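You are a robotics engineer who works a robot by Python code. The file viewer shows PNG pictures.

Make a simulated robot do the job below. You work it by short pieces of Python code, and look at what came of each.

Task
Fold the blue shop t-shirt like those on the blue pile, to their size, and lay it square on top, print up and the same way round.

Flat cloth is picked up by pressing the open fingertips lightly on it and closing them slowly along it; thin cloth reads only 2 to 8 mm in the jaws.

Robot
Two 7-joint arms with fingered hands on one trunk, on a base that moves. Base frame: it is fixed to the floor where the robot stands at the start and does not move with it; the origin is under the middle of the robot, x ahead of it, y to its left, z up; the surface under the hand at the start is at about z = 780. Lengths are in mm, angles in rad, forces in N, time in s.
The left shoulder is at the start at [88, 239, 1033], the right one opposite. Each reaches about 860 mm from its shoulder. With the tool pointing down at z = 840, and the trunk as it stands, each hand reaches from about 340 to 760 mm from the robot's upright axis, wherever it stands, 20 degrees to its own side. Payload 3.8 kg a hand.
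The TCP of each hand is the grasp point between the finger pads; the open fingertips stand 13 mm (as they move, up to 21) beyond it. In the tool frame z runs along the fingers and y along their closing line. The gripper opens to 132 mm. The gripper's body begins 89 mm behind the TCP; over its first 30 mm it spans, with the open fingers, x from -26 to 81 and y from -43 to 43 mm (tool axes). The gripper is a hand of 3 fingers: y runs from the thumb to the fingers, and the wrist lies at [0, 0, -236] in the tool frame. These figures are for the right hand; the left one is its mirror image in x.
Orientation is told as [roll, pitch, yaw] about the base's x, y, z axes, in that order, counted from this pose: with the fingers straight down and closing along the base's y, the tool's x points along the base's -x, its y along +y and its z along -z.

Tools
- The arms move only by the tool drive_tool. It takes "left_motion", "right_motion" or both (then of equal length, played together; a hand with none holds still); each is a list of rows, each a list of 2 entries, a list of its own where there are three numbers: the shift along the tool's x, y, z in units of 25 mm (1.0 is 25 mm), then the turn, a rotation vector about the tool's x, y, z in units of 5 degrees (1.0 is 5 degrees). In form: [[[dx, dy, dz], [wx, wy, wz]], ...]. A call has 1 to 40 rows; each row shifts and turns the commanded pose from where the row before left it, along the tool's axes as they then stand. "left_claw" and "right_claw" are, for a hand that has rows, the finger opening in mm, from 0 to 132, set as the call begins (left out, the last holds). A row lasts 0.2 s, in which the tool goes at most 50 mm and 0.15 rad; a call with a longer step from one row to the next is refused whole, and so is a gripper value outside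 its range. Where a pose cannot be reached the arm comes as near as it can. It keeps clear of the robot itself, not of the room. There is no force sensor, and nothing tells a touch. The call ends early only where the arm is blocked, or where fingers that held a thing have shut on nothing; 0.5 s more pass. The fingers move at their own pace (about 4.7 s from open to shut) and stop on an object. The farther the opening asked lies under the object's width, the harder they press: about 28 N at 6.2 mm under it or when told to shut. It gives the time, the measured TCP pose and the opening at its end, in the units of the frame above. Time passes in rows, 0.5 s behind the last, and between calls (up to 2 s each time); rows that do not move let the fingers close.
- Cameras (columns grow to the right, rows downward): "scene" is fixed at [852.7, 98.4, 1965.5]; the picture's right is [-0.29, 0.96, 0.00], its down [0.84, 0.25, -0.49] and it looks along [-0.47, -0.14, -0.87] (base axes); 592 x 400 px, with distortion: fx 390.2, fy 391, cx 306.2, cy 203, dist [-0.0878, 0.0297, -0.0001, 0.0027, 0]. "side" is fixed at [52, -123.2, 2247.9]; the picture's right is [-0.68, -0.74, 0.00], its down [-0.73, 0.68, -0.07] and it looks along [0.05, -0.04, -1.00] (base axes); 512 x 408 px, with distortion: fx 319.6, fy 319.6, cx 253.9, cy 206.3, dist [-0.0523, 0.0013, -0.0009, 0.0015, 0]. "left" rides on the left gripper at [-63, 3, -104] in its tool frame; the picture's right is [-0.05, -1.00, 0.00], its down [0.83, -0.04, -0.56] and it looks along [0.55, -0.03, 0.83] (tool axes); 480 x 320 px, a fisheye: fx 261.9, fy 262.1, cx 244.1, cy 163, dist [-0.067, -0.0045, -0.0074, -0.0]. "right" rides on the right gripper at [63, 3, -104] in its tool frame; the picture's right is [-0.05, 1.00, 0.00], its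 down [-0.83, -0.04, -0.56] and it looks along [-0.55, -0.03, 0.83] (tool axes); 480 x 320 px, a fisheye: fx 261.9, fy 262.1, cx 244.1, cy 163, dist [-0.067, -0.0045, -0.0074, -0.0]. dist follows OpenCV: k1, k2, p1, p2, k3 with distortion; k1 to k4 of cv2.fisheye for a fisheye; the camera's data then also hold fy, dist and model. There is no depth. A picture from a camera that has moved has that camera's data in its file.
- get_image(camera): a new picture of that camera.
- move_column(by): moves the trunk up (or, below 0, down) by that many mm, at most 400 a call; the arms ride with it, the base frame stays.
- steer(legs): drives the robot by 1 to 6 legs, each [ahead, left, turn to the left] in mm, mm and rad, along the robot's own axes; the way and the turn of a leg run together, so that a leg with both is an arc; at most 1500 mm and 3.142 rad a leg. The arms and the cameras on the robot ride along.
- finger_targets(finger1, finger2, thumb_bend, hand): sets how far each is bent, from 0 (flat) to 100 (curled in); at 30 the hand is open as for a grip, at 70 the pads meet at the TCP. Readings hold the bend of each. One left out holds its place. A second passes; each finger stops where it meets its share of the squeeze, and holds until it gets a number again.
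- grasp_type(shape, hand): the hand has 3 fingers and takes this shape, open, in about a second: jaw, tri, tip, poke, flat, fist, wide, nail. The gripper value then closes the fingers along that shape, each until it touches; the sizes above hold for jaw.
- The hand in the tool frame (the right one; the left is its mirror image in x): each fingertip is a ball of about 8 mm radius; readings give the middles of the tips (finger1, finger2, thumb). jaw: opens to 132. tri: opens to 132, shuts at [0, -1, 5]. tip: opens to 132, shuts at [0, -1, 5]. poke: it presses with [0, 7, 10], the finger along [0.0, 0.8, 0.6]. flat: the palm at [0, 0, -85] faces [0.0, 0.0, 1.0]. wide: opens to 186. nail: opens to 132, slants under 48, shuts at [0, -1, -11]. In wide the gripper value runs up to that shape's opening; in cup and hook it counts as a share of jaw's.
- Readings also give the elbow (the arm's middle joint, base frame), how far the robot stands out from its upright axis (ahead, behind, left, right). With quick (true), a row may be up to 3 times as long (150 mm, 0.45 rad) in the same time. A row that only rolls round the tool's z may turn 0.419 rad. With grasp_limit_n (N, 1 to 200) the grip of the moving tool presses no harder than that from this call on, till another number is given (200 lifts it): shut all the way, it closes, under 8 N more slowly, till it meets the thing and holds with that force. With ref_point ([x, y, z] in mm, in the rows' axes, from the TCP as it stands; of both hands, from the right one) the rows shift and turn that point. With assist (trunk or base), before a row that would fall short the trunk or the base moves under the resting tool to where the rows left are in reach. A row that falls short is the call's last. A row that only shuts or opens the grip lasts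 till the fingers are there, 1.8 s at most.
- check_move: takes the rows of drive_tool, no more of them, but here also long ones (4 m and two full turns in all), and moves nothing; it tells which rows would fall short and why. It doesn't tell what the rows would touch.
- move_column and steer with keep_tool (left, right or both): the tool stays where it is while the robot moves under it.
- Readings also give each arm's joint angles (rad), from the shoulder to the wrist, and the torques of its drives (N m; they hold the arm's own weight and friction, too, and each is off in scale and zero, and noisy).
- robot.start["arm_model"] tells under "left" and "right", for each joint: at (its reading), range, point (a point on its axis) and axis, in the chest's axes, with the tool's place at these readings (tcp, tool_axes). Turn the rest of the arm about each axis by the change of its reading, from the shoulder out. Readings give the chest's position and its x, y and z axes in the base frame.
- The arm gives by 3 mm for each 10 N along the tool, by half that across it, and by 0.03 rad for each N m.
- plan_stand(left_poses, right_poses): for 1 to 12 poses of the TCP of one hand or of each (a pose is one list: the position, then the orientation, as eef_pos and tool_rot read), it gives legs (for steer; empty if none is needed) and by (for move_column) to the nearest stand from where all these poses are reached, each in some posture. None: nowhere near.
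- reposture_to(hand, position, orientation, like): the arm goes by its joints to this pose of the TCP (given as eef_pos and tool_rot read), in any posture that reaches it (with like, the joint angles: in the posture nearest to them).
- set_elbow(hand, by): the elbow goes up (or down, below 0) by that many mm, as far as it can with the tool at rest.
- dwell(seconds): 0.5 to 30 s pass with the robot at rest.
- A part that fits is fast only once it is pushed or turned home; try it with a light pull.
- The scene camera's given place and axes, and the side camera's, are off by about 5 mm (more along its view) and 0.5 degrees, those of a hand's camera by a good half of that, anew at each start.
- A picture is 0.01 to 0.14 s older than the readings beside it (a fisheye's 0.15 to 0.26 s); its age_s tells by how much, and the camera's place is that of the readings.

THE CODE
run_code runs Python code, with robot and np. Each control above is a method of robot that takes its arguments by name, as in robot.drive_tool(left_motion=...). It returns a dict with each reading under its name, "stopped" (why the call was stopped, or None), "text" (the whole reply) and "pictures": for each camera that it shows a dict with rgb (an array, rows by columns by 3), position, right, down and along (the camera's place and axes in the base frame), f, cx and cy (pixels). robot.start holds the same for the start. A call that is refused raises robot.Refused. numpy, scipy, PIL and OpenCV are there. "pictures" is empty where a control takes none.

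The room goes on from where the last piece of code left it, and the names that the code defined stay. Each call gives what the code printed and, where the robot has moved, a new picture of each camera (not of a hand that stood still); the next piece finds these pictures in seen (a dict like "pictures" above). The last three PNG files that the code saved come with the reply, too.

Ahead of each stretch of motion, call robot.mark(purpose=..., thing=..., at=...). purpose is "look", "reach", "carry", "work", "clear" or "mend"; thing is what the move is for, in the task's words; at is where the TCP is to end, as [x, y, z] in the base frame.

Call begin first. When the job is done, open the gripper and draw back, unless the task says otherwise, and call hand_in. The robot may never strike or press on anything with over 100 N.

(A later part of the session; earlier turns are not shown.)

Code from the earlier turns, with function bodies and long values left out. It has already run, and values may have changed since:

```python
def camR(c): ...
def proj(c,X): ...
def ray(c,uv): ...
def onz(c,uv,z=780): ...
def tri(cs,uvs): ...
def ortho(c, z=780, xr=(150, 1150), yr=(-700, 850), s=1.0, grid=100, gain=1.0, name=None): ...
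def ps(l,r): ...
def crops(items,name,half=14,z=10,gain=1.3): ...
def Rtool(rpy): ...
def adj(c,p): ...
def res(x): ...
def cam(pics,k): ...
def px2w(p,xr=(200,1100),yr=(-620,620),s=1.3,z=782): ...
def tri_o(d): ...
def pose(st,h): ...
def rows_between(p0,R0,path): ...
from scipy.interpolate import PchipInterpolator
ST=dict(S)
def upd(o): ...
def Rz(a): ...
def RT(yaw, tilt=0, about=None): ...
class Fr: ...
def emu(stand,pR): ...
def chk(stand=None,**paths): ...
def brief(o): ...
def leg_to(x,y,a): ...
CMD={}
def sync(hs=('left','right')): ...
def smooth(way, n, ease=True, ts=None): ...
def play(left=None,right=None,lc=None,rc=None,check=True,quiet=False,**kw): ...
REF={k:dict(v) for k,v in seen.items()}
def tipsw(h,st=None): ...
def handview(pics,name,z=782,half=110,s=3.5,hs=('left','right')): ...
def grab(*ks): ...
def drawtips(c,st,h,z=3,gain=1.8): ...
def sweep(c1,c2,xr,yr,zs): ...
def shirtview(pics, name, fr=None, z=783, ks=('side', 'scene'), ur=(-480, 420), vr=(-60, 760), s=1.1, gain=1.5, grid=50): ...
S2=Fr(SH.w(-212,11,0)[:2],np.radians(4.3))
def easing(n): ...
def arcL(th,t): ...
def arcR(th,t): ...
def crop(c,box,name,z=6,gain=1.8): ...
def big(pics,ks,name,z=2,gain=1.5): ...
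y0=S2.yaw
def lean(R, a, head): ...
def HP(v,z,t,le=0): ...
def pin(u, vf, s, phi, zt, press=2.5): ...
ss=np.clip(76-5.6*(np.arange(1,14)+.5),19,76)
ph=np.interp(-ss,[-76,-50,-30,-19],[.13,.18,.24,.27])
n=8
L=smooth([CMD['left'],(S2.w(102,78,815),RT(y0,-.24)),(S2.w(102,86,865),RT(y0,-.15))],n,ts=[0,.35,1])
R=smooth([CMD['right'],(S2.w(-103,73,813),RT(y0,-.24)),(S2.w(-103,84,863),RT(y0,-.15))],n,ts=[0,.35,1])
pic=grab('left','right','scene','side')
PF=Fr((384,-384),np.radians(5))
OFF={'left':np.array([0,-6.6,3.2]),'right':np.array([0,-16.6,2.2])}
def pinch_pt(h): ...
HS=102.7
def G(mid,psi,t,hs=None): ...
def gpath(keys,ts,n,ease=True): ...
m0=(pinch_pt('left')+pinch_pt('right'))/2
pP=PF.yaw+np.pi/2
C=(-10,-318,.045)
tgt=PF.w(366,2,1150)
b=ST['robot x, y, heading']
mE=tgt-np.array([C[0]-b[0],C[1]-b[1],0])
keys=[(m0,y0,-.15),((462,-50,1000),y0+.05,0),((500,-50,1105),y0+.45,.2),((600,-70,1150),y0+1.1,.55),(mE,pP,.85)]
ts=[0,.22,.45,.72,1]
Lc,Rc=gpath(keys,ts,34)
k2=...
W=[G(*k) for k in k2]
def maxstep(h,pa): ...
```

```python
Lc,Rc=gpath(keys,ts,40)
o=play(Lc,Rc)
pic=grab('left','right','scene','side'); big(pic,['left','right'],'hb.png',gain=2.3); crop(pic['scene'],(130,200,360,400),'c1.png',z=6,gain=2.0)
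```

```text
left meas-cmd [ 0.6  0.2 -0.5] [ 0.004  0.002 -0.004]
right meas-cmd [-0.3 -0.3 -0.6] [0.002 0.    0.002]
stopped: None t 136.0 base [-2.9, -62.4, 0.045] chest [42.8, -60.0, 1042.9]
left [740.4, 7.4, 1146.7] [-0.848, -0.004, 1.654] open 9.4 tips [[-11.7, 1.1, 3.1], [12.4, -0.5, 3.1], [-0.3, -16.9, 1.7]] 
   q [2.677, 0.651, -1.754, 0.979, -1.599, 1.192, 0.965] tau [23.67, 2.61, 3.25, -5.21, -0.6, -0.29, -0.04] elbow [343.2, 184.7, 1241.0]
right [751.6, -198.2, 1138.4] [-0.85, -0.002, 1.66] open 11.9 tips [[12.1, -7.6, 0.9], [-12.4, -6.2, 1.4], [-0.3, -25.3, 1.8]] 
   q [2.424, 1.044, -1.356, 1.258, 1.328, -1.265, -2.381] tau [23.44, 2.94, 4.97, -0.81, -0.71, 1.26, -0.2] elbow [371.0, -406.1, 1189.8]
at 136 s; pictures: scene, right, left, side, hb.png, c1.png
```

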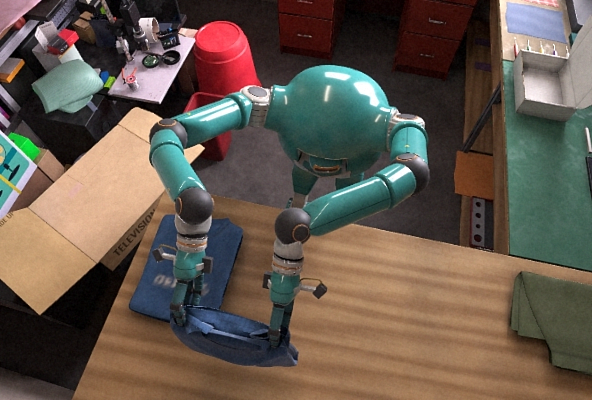

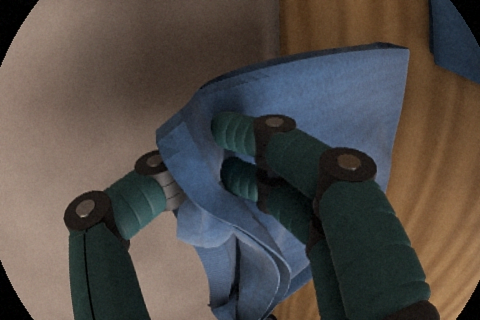

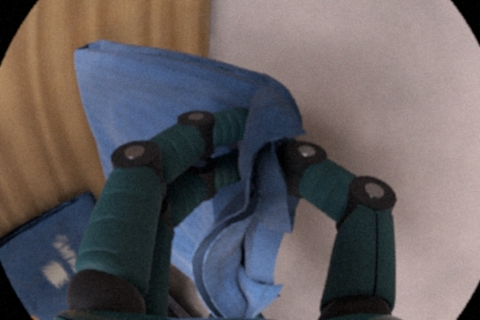

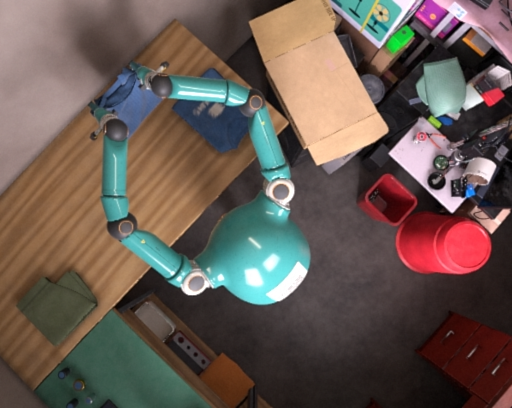

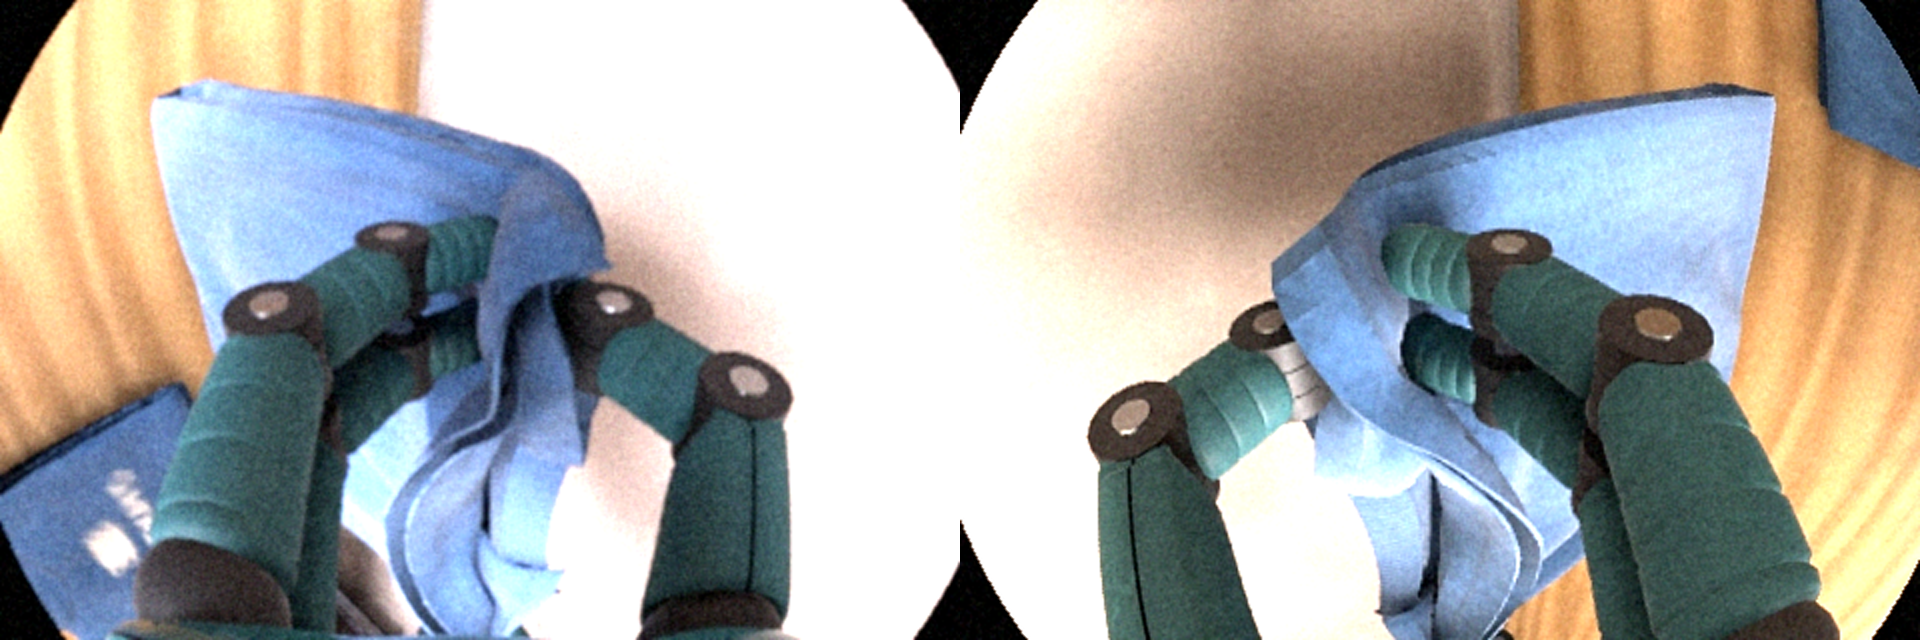

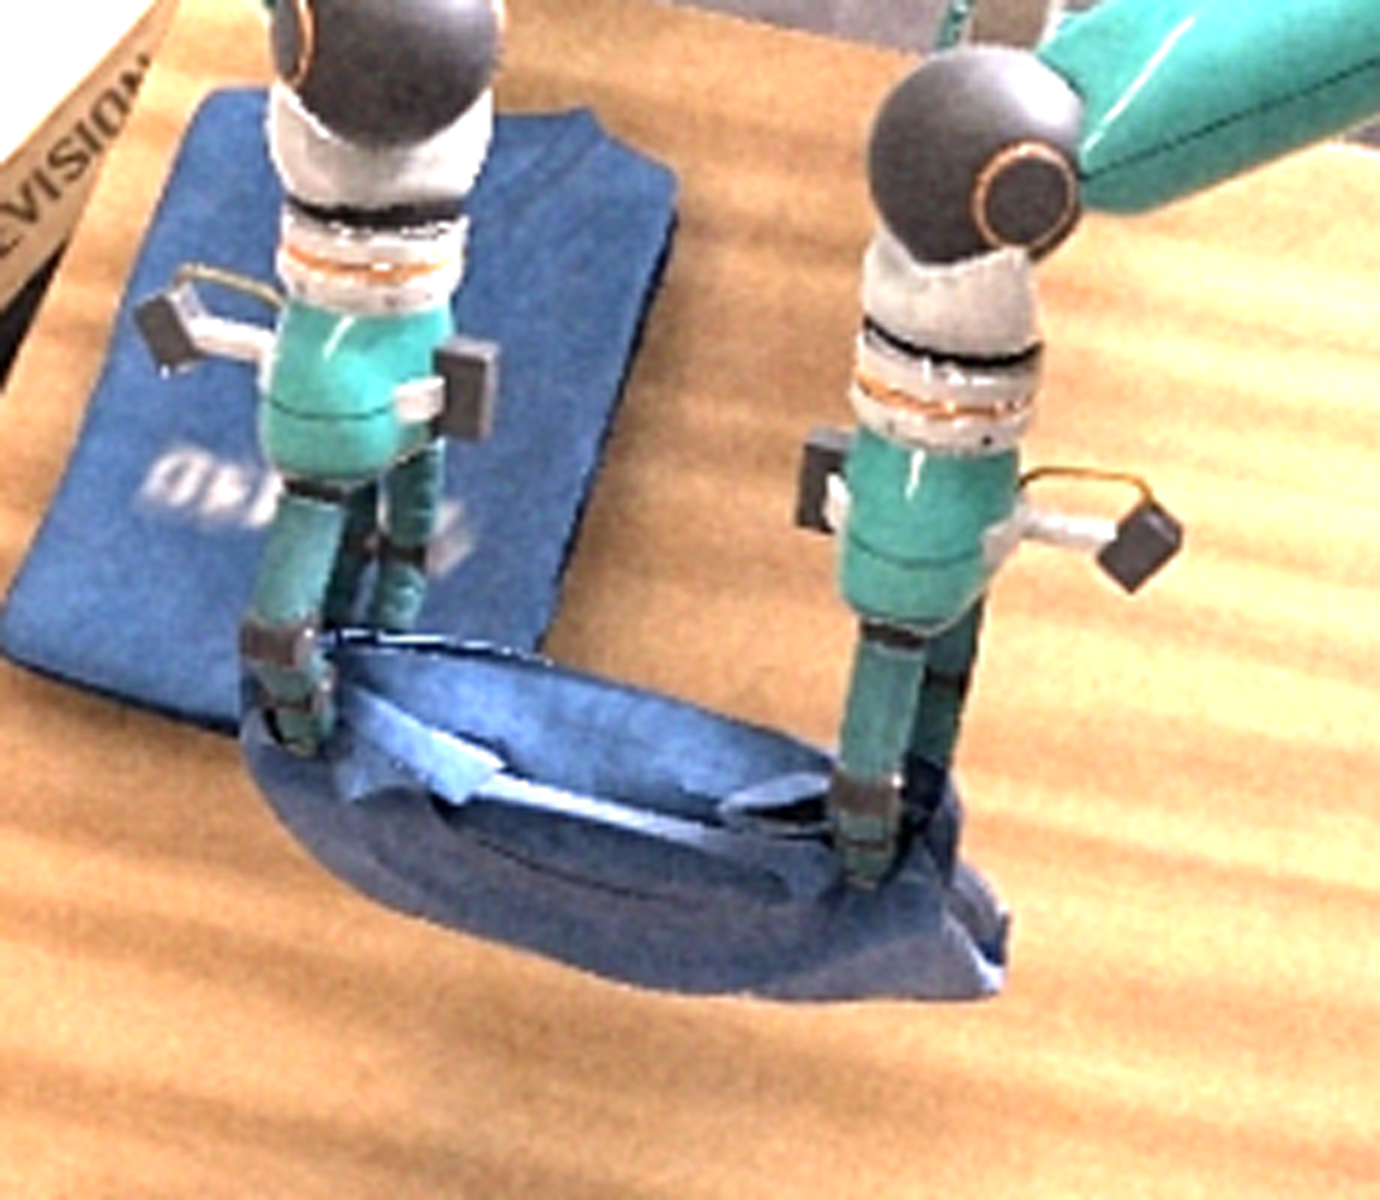

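```python
pic=grab('left','right','scene','side')
cl,cr_,cs,cd=[cam(pic,k) for k in ['left','right','scene','side']]
print(tri([cl,cs],[(76,48.5),(298.3,352.5)]),tri([cl,cs],[(104,41.5),(297.2,365)]))
for z in [850,865,880]: print(z,np.round(onz(cl,[(76,48.5),(104,41.5)],z)),np.round(onz(cr_,[(408,48),(380,43)],z)))
crop(pic['side'],(70,50,200,160),'c1.png',z=8,gain=1.8)
```

```text
(array([725.51411186,  44.59783813, 890.93487351]), [0.0, 0.0]) (array([758.14495395,  49.64646734, 911.97165429]), [2.3, 2.3])
850 [[734.  43. 850.]
 [779.  45. 850.]] [[ 756. -231.  850.]
 [ 799. -223.  850.]]
865 [[731.  43. 865.]
 [774.  45. 865.]] [[ 753. -232.  865.]
 [ 794. -225.  865.]]
880 [[728.  44. 880.]
 [769.  46. 880.]] [[ 750. -234.  880.]
 [ 789. -227.  880.]]
at 136 s; pictures: c1.png
```

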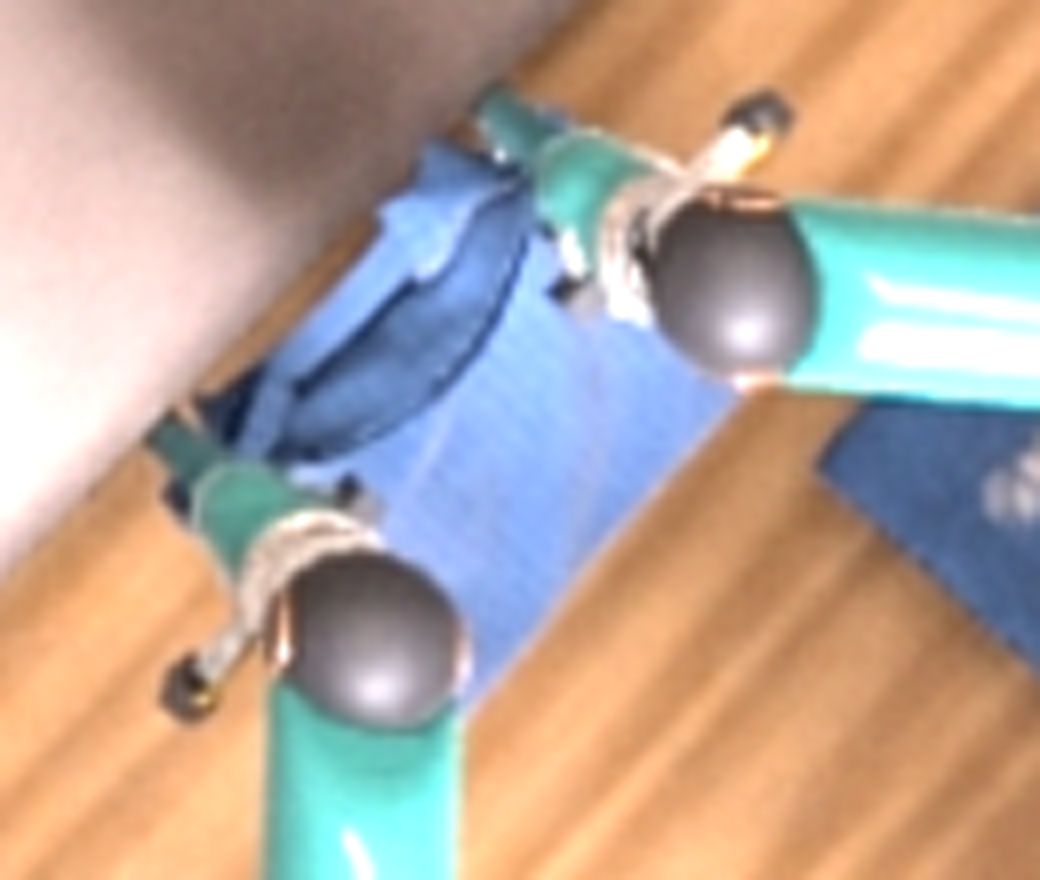

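```python
for z in [850,865,880,895]:
    s_=onz(cd,[(128.4,138.4),(162.1,99.0)],z); a_=onz(cl,[(76,48.5)],z)[0]; b_=onz(cr_,[(408,48)],z)[0]
    print(z,[PF.l(p).tolist() for p in [s_[0],s_[1],a_,b_]])
o=upd(robot.steer(legs=[leg_to(*C)])); brief(o); sync()
m=(pinch_pt('left')+pinch_pt('right'))/2; print(m,PF.l(m),PF.l(pinch_pt('left')),PF.l(pinch_pt('right')))
```

```text
850 [[383.7, 376.1], [396.3, 140.8], [386.3, 394.5], [384.2, 120.0]]
865 [[376.3, 375.2], [388.8, 142.4], [383.1, 395.5], [380.8, 118.9]]
880 [[368.9, 374.3], [381.2, 144.0], [379.9, 396.4], [377.4, 117.7]]
895 [[361.5, 373.3], [373.7, 145.5], [376.7, 397.4], [374.0, 116.6]]
stopped: None t 139.4 base [-10.8, -315.4, 0.045] chest [37.1, -313.9, 1042.9]
left [734.7, -246.0, 1146.6] [-0.848, -0.004, 1.656] open 9.4 tips [[-11.7, 1.1, 3.1], [12.4, -0.5, 3.1], [-0.3, -16.9, 1.7]] 
   q [2.677, 0.653, -1.754, 0.981, -1.599, 1.192, 0.965] tau [23.86, 3.09, 3.47, -4.74, -0.51, -0.33, -0.03] elbow [338.1, -69.0, 1241.0]
right [745.6, -451.8, 1138.5] [-0.85, -0.002, 1.66] open 11.9 tips [[12.1, -7.6, 0.9], [-12.4, -6.2, 1.4], [-0.3, -25.3, 1.8]] 
   q [2.424, 1.044, -1.358, 1.258, 1.328, -1.265, -2.379] tau [24.92, 2.08, 4.96, -0.84, -0.72, 1.02, -0.2] elbow [365.1, -661.1, 1190.0]
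[ 749.80122764 -348.06712131 1149.47611303] [367.5   3.9] [368.2 106.9] [366.9 -99.1]
at 139 s; pictures: scene, right, left, side
```

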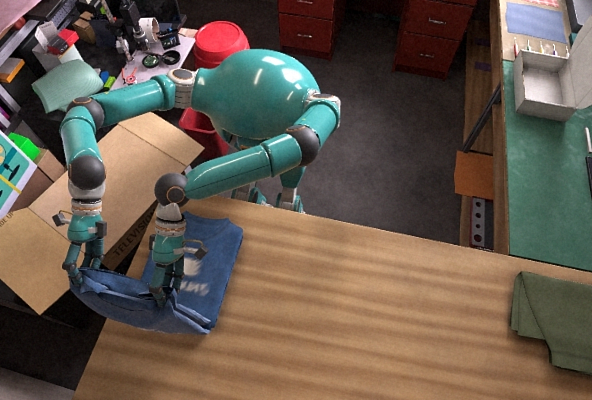

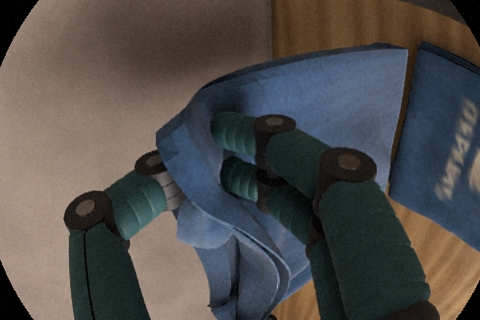

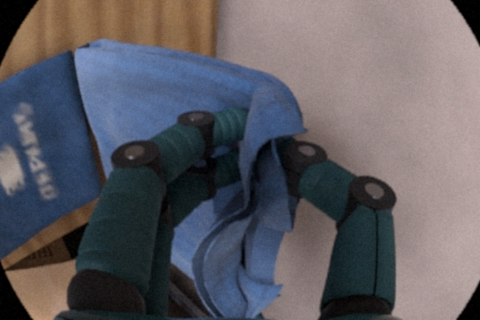

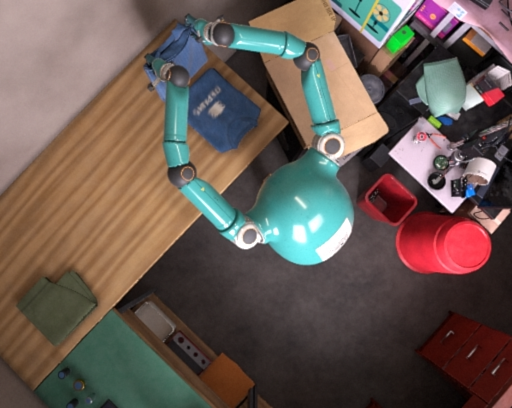

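```python
m=(pinch_pt('left')+pinch_pt('right'))/2
keys=[(m,pP,.85),(PF.w(364,2,1104),pP,.83),(PF.w(338,2,1072),pP,.8),(PF.w(218,2,972),pP,.7)]
Lc,Rc=gpath(keys,[0,.25,.42,1],20)
o=play(Lc,Rc,quiet=True)
pic=grab('left','right','scene','side'); big(pic,['left','right'],'hb.png',gain=2.0)
def pileview(pics,name,z=825,ks=('side','scene')): shirtview(pics,name,fr=PF,ur=(-50,410),vr=(-190,190),s=2.2,z=z,gain=1.7,grid=25,ks=ks)
pileview(pic,'pile.png')
```

```text
left meas-cmd [ 0.2 -0.3 -0.2] [ 0.003 -0.002 -0.003]
right meas-cmd [ 0.4 -0.9 -0.5] [ 0.002  0.002 -0.004]
at 145 s; pictures: scene, right, left, side, hb.png, pile.png
```

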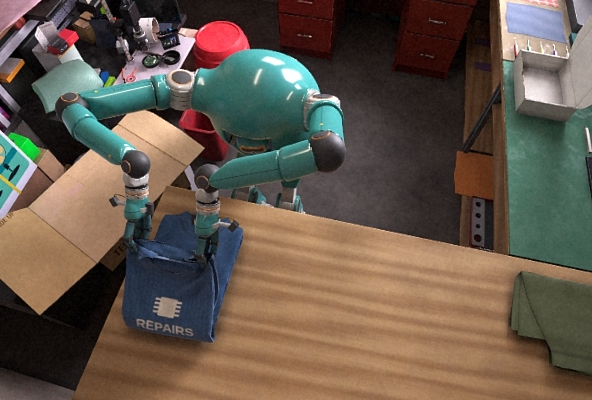

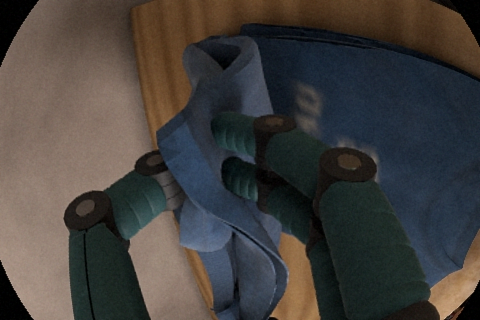

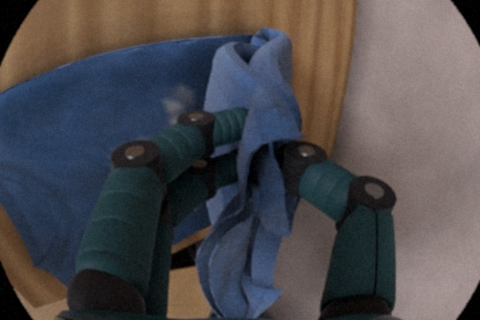

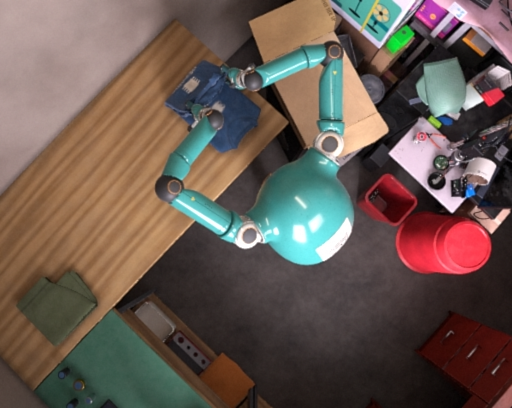

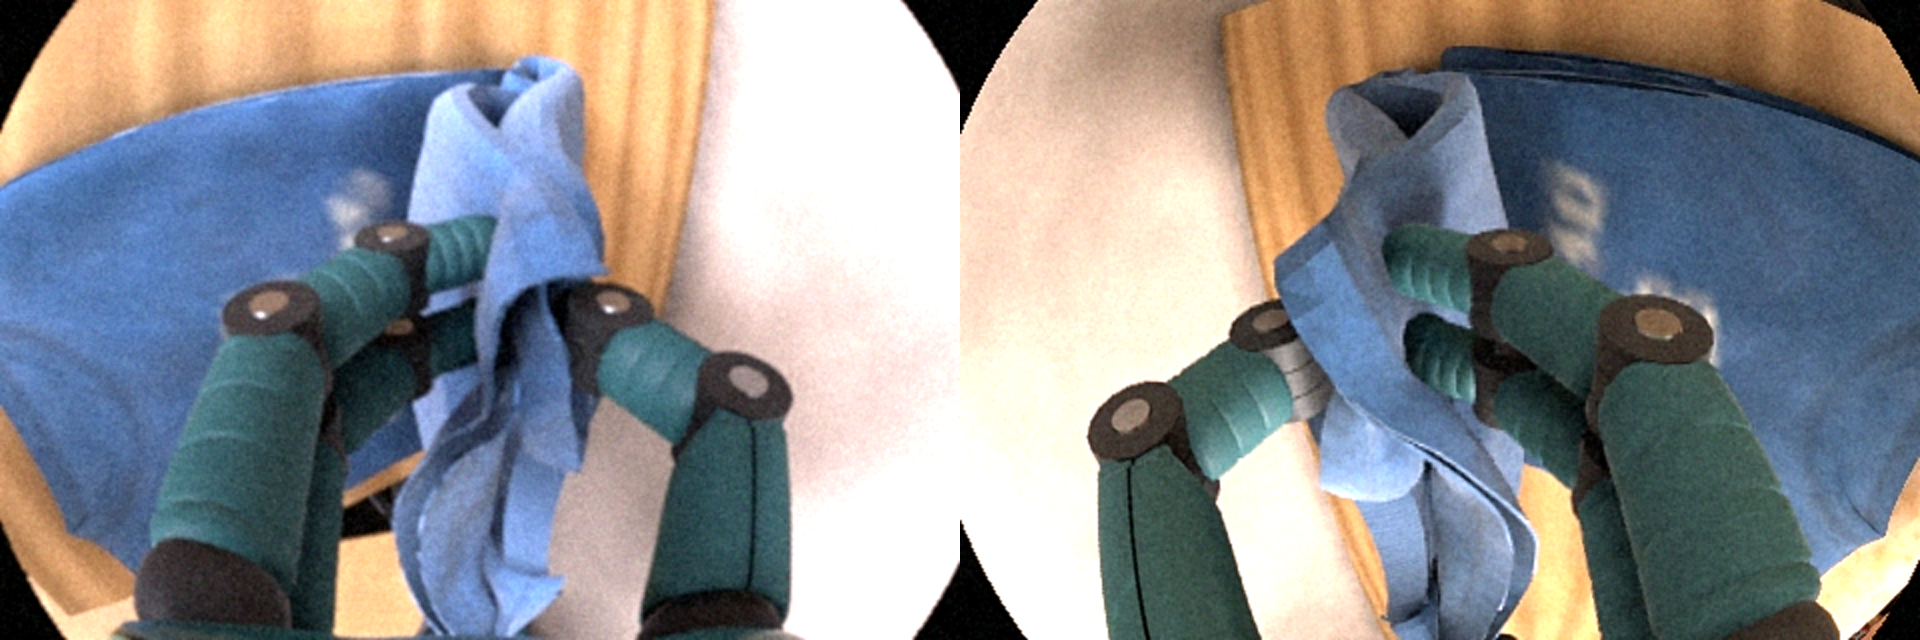

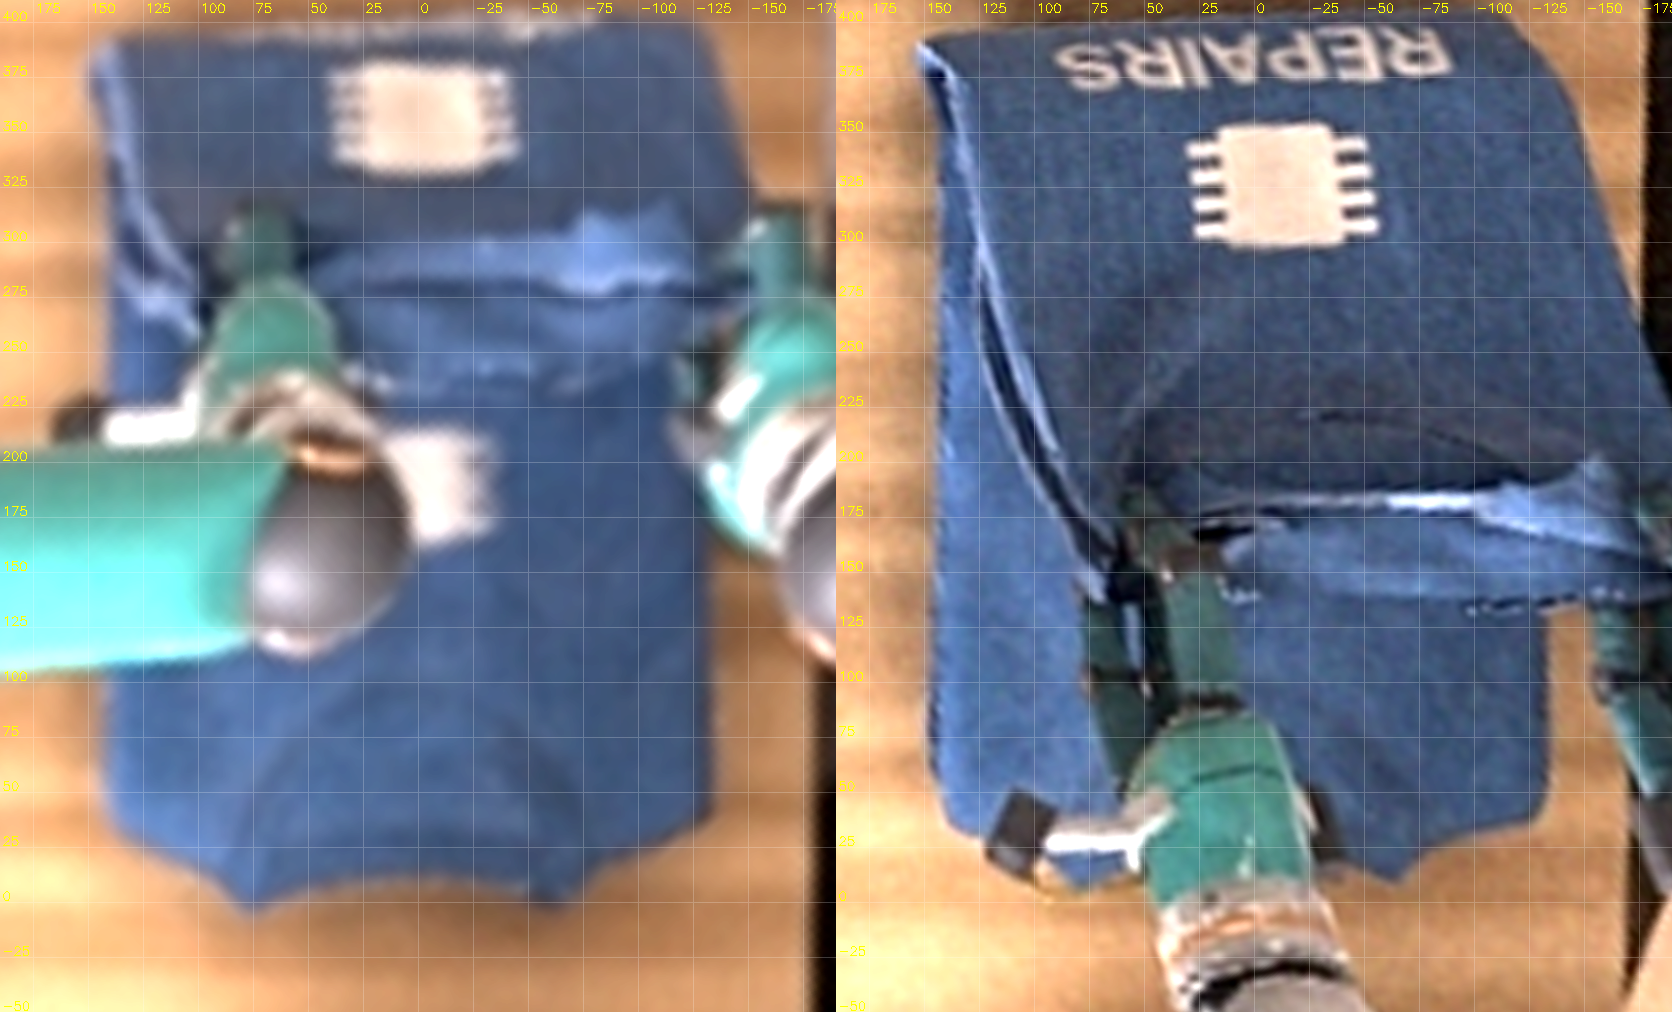

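```python
cl,cr_,cs,cd=[cam(pic,k) for k in ['left','right','scene','side']]
def t2(a,b,z=825):
    X,e=tri([cd,cs],[proj(cd,PF.w(a[0],a[1],z)),proj(cs,PF.w(b[0],b[1],z))]); return PF.l(X).tolist(),round(X[2]),e
print('chip top',t2((331,-2),(299,-13)),'chip bottom',t2((381,1),(353,-8)),'text top',t2((394,0),(370,0)),'left corner',t2((386,147),(389,151)))
crop(pic['right'],(150,10,350,150),'c1.png',z=8,gain=2.4)
crop(pic['left'],(150,10,350,150),'c2.png',z=8,gain=1.9)
crop(pic['scene'],(105,225,255,355),'c3.png',z=9,gain=2.2)
```

```text
chip top ([308.4, 7.9], 876, [0.5, 0.5]) chip bottom ([359.3, 10.0], 870, [0.1, 0.1]) text top ([375.2, 10.4], 861, [3.3, 3.3]) left corner ([388.6, 147.9], 819, [1.5, 1.5])
at 145 s; pictures: c1.png, c2.png, c3.png
```

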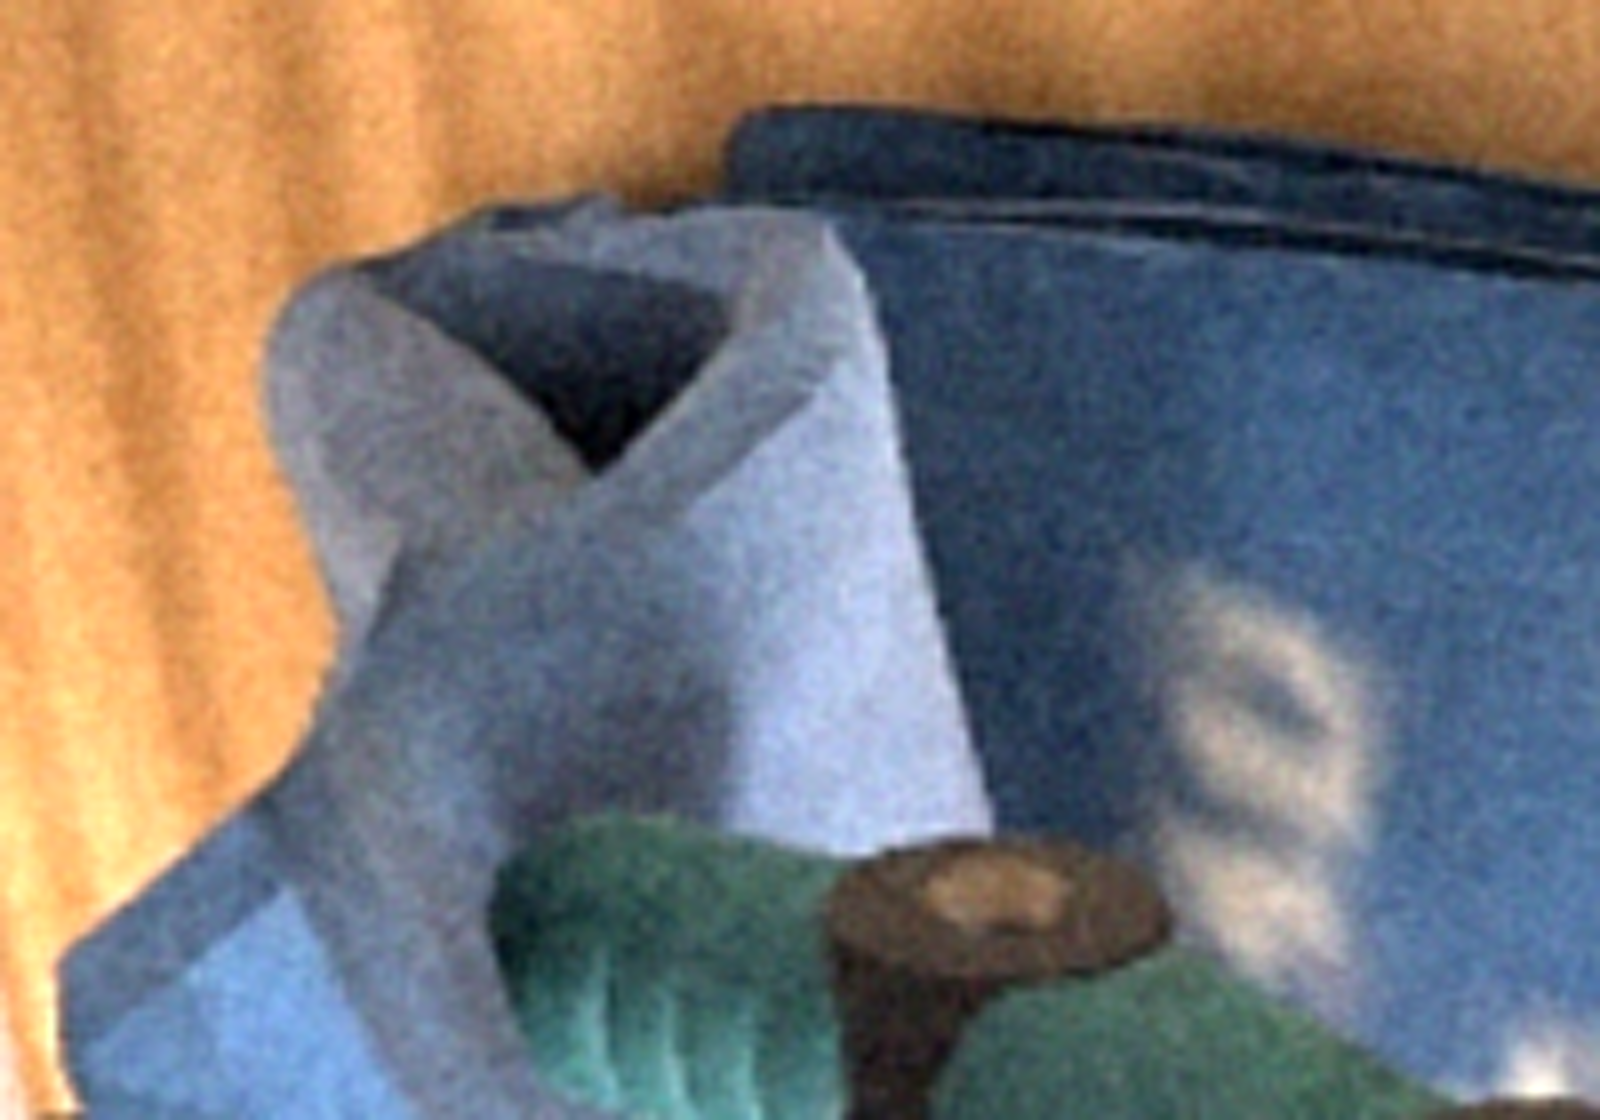

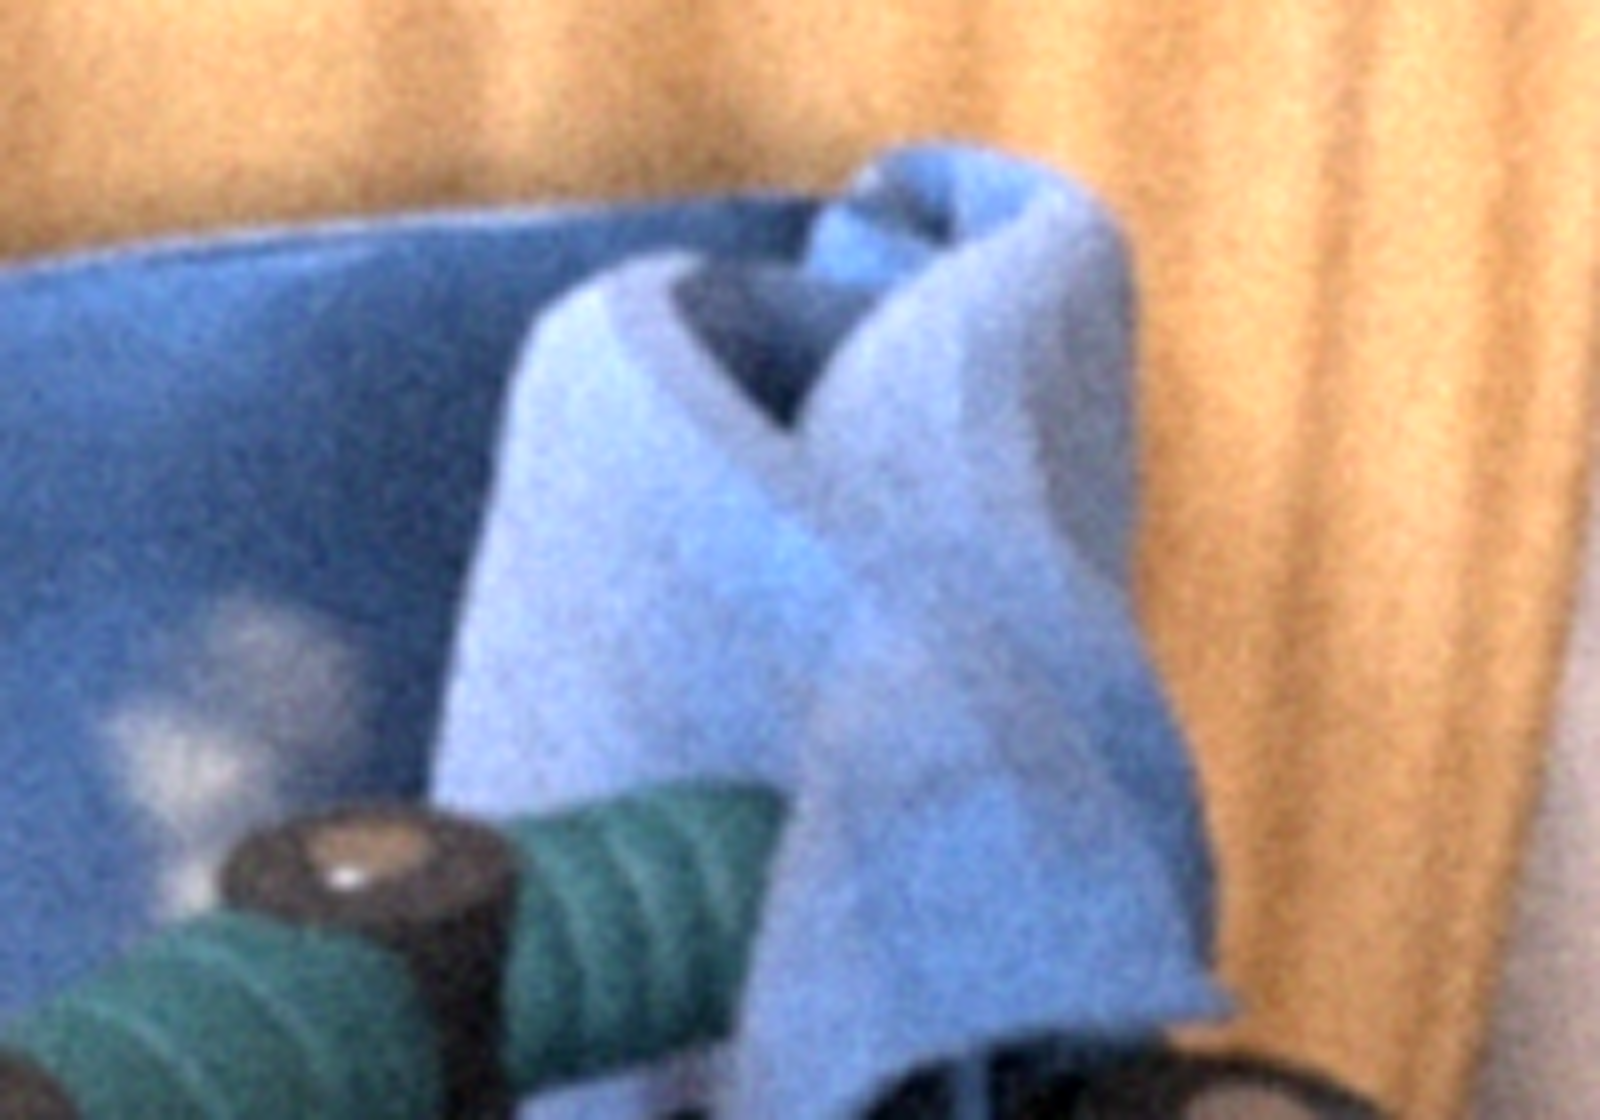

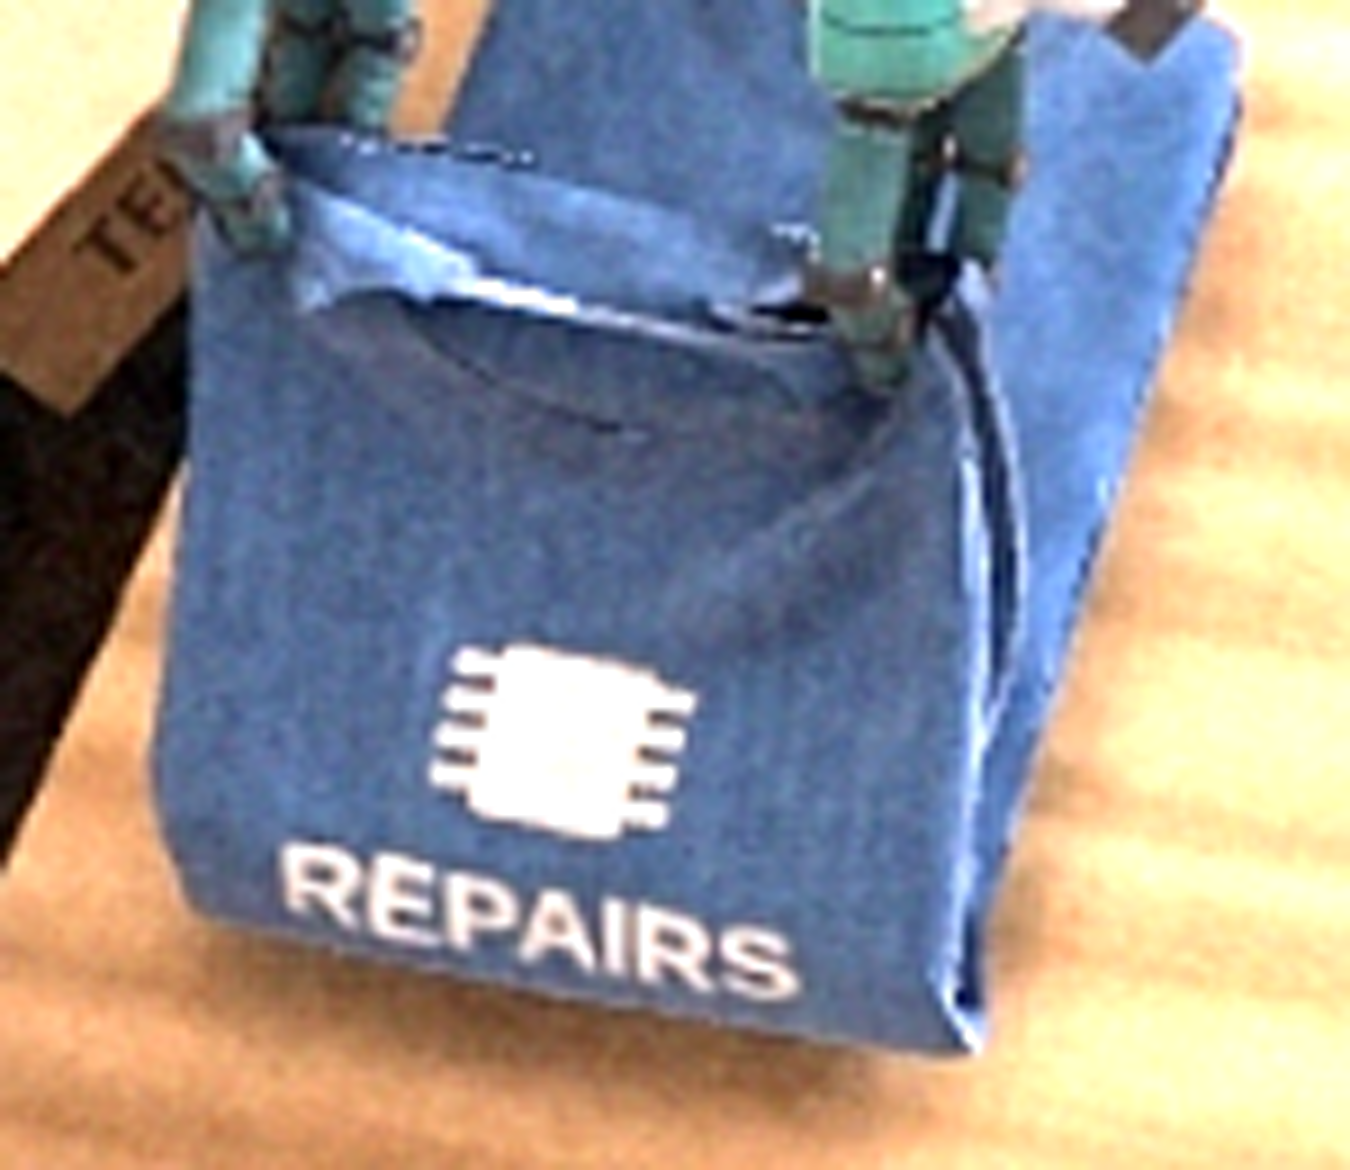

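```python
keys=[(PF.w(218,2,972),pP,.7),(PF.w(145,1,935),pP,.68),(PF.w(78,0,882),pP,.62)]
Lc,Rc=gpath(keys,[0,.5,1],14)
o=play(Lc,Rc)
pic=grab('left','right','scene','side'); big(pic,['left','right'],'hb.png',gain=2.0)
pileview(pic,'pile.png',z=830); crop(pic['scene'],(105,195,255,355),'c3.png',z=7,gain=2.2)
```

```text
Traceback (most recent call last):
  File "code55", line 4, in <module>
    o=play(Lc,Rc)
  File "code10", line 31, in play
    if 'every row is in reach' not in t: raise RuntimeError(t)
                                         ^^^^^^^^^^^^^^^^^^^^^
RuntimeError: right hand would fall short: row 11 (row 11: joint 4 at its end (1 is at the shoulder); short by 11.0 mm and 0.0 rad; another posture of the arm reaches the last pose; with assist the robot looks for a place from which the rows are in reach)
left fingertips at the last pose, as now bent (base frame): [[446.0, -263.0, 878.0], [448.0, -287.0, 878.0], [461.0, -274.0, 889.0]]
right fingertips at the last pose, as now bent (base frame): [[463.0, -492.0, 877.0], [461.0, -468.0, 877.0], [477.0, -479.0, 887.0]]
at 145 s; pictures: scene, side
```

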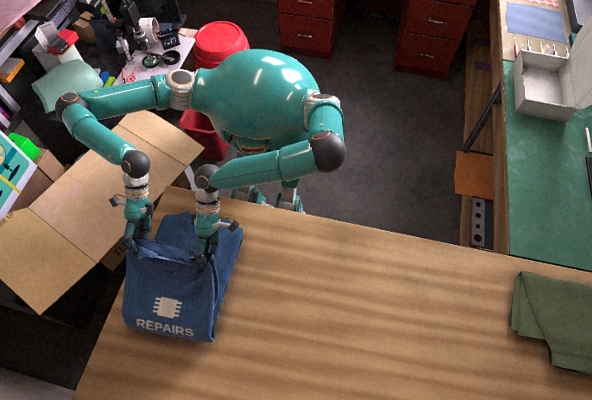

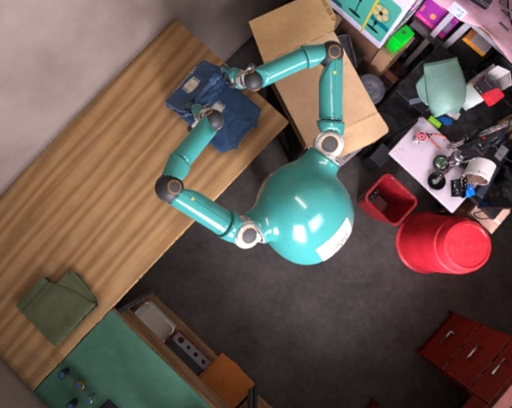

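```python
b=ST['robot x, y, heading']
o=upd(robot.steer(legs=[leg_to(b[0]-88*PF.u[0],b[1]-88*PF.u[1],b[2])])); sync()
m=(pinch_pt('left')+pinch_pt('right'))/2; print(o['stopped'],o['robot x, y, heading'],PF.l(m),m[2],PF.l(pinch_pt('left')),PF.l(pinch_pt('right')))
keys=[(m,pP,.7),(PF.w(98,0,925),pP,.66),(PF.w(74,0,878),pP,.6)]
Lc,Rc=gpath(keys,[0,.5,1],10)
o=play(Lc,Rc)
pic=grab('left','right','scene','side'); big(pic,['left','right'],'hb.png',gain=2.0)
pileview(pic,'pile.png',z=830); crop(pic['scene'],(105,195,255,355),'c3.png',z=7,gain=2.2)
```

```text
None [-94.6, -326.1, 0.046] [130.7   1. ] 972.0008231762113 [130.7 104. ] [ 130.7 -102. ]
left meas-cmd [ 0.2 -0.3 -0.3] [ 0.005  0.001 -0.004]
right meas-cmd [-0.1  0.2 -0.1] [-0.002  0.001  0.003]
stopped: None t 149.0 base [-95.0, -326.1, 0.046] chest [-50.0, -322.1, 1042.8]
left [441.7, -276.2, 876.6] [-0.599, -0.005, 1.654] open 9.4 tips [[-12.0, 2.3, 2.7], [11.2, 0.9, 3.7], [-0.3, -16.9, 1.7]] 
   q [2.539, 0.792, -1.876, 2.014, -1.871, 1.187, 1.881] tau [20.03, 1.9, 4.21, -3.58, -0.25, 0.2, -0.08] elbow [266.0, -22.9, 1204.0]
right [451.7, -481.0, 870.3] [-0.599, 0.002, 1.661] open 11.9 tips [[12.1, -7.6, 0.9], [-12.4, -6.2, 1.4], [-0.3, -25.3, 1.8]] 
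   q [2.053, 1.379, -1.454, 2.267, 1.089, -1.276, -1.705] tau [16.87, 3.21, 4.5, -0.76, -0.57, 0.36, -0.2] elbow [236.0, -776.0, 1111.8]
at 149 s; pictures: scene, right, left, side, hb.png, pile.png, c3.png
```

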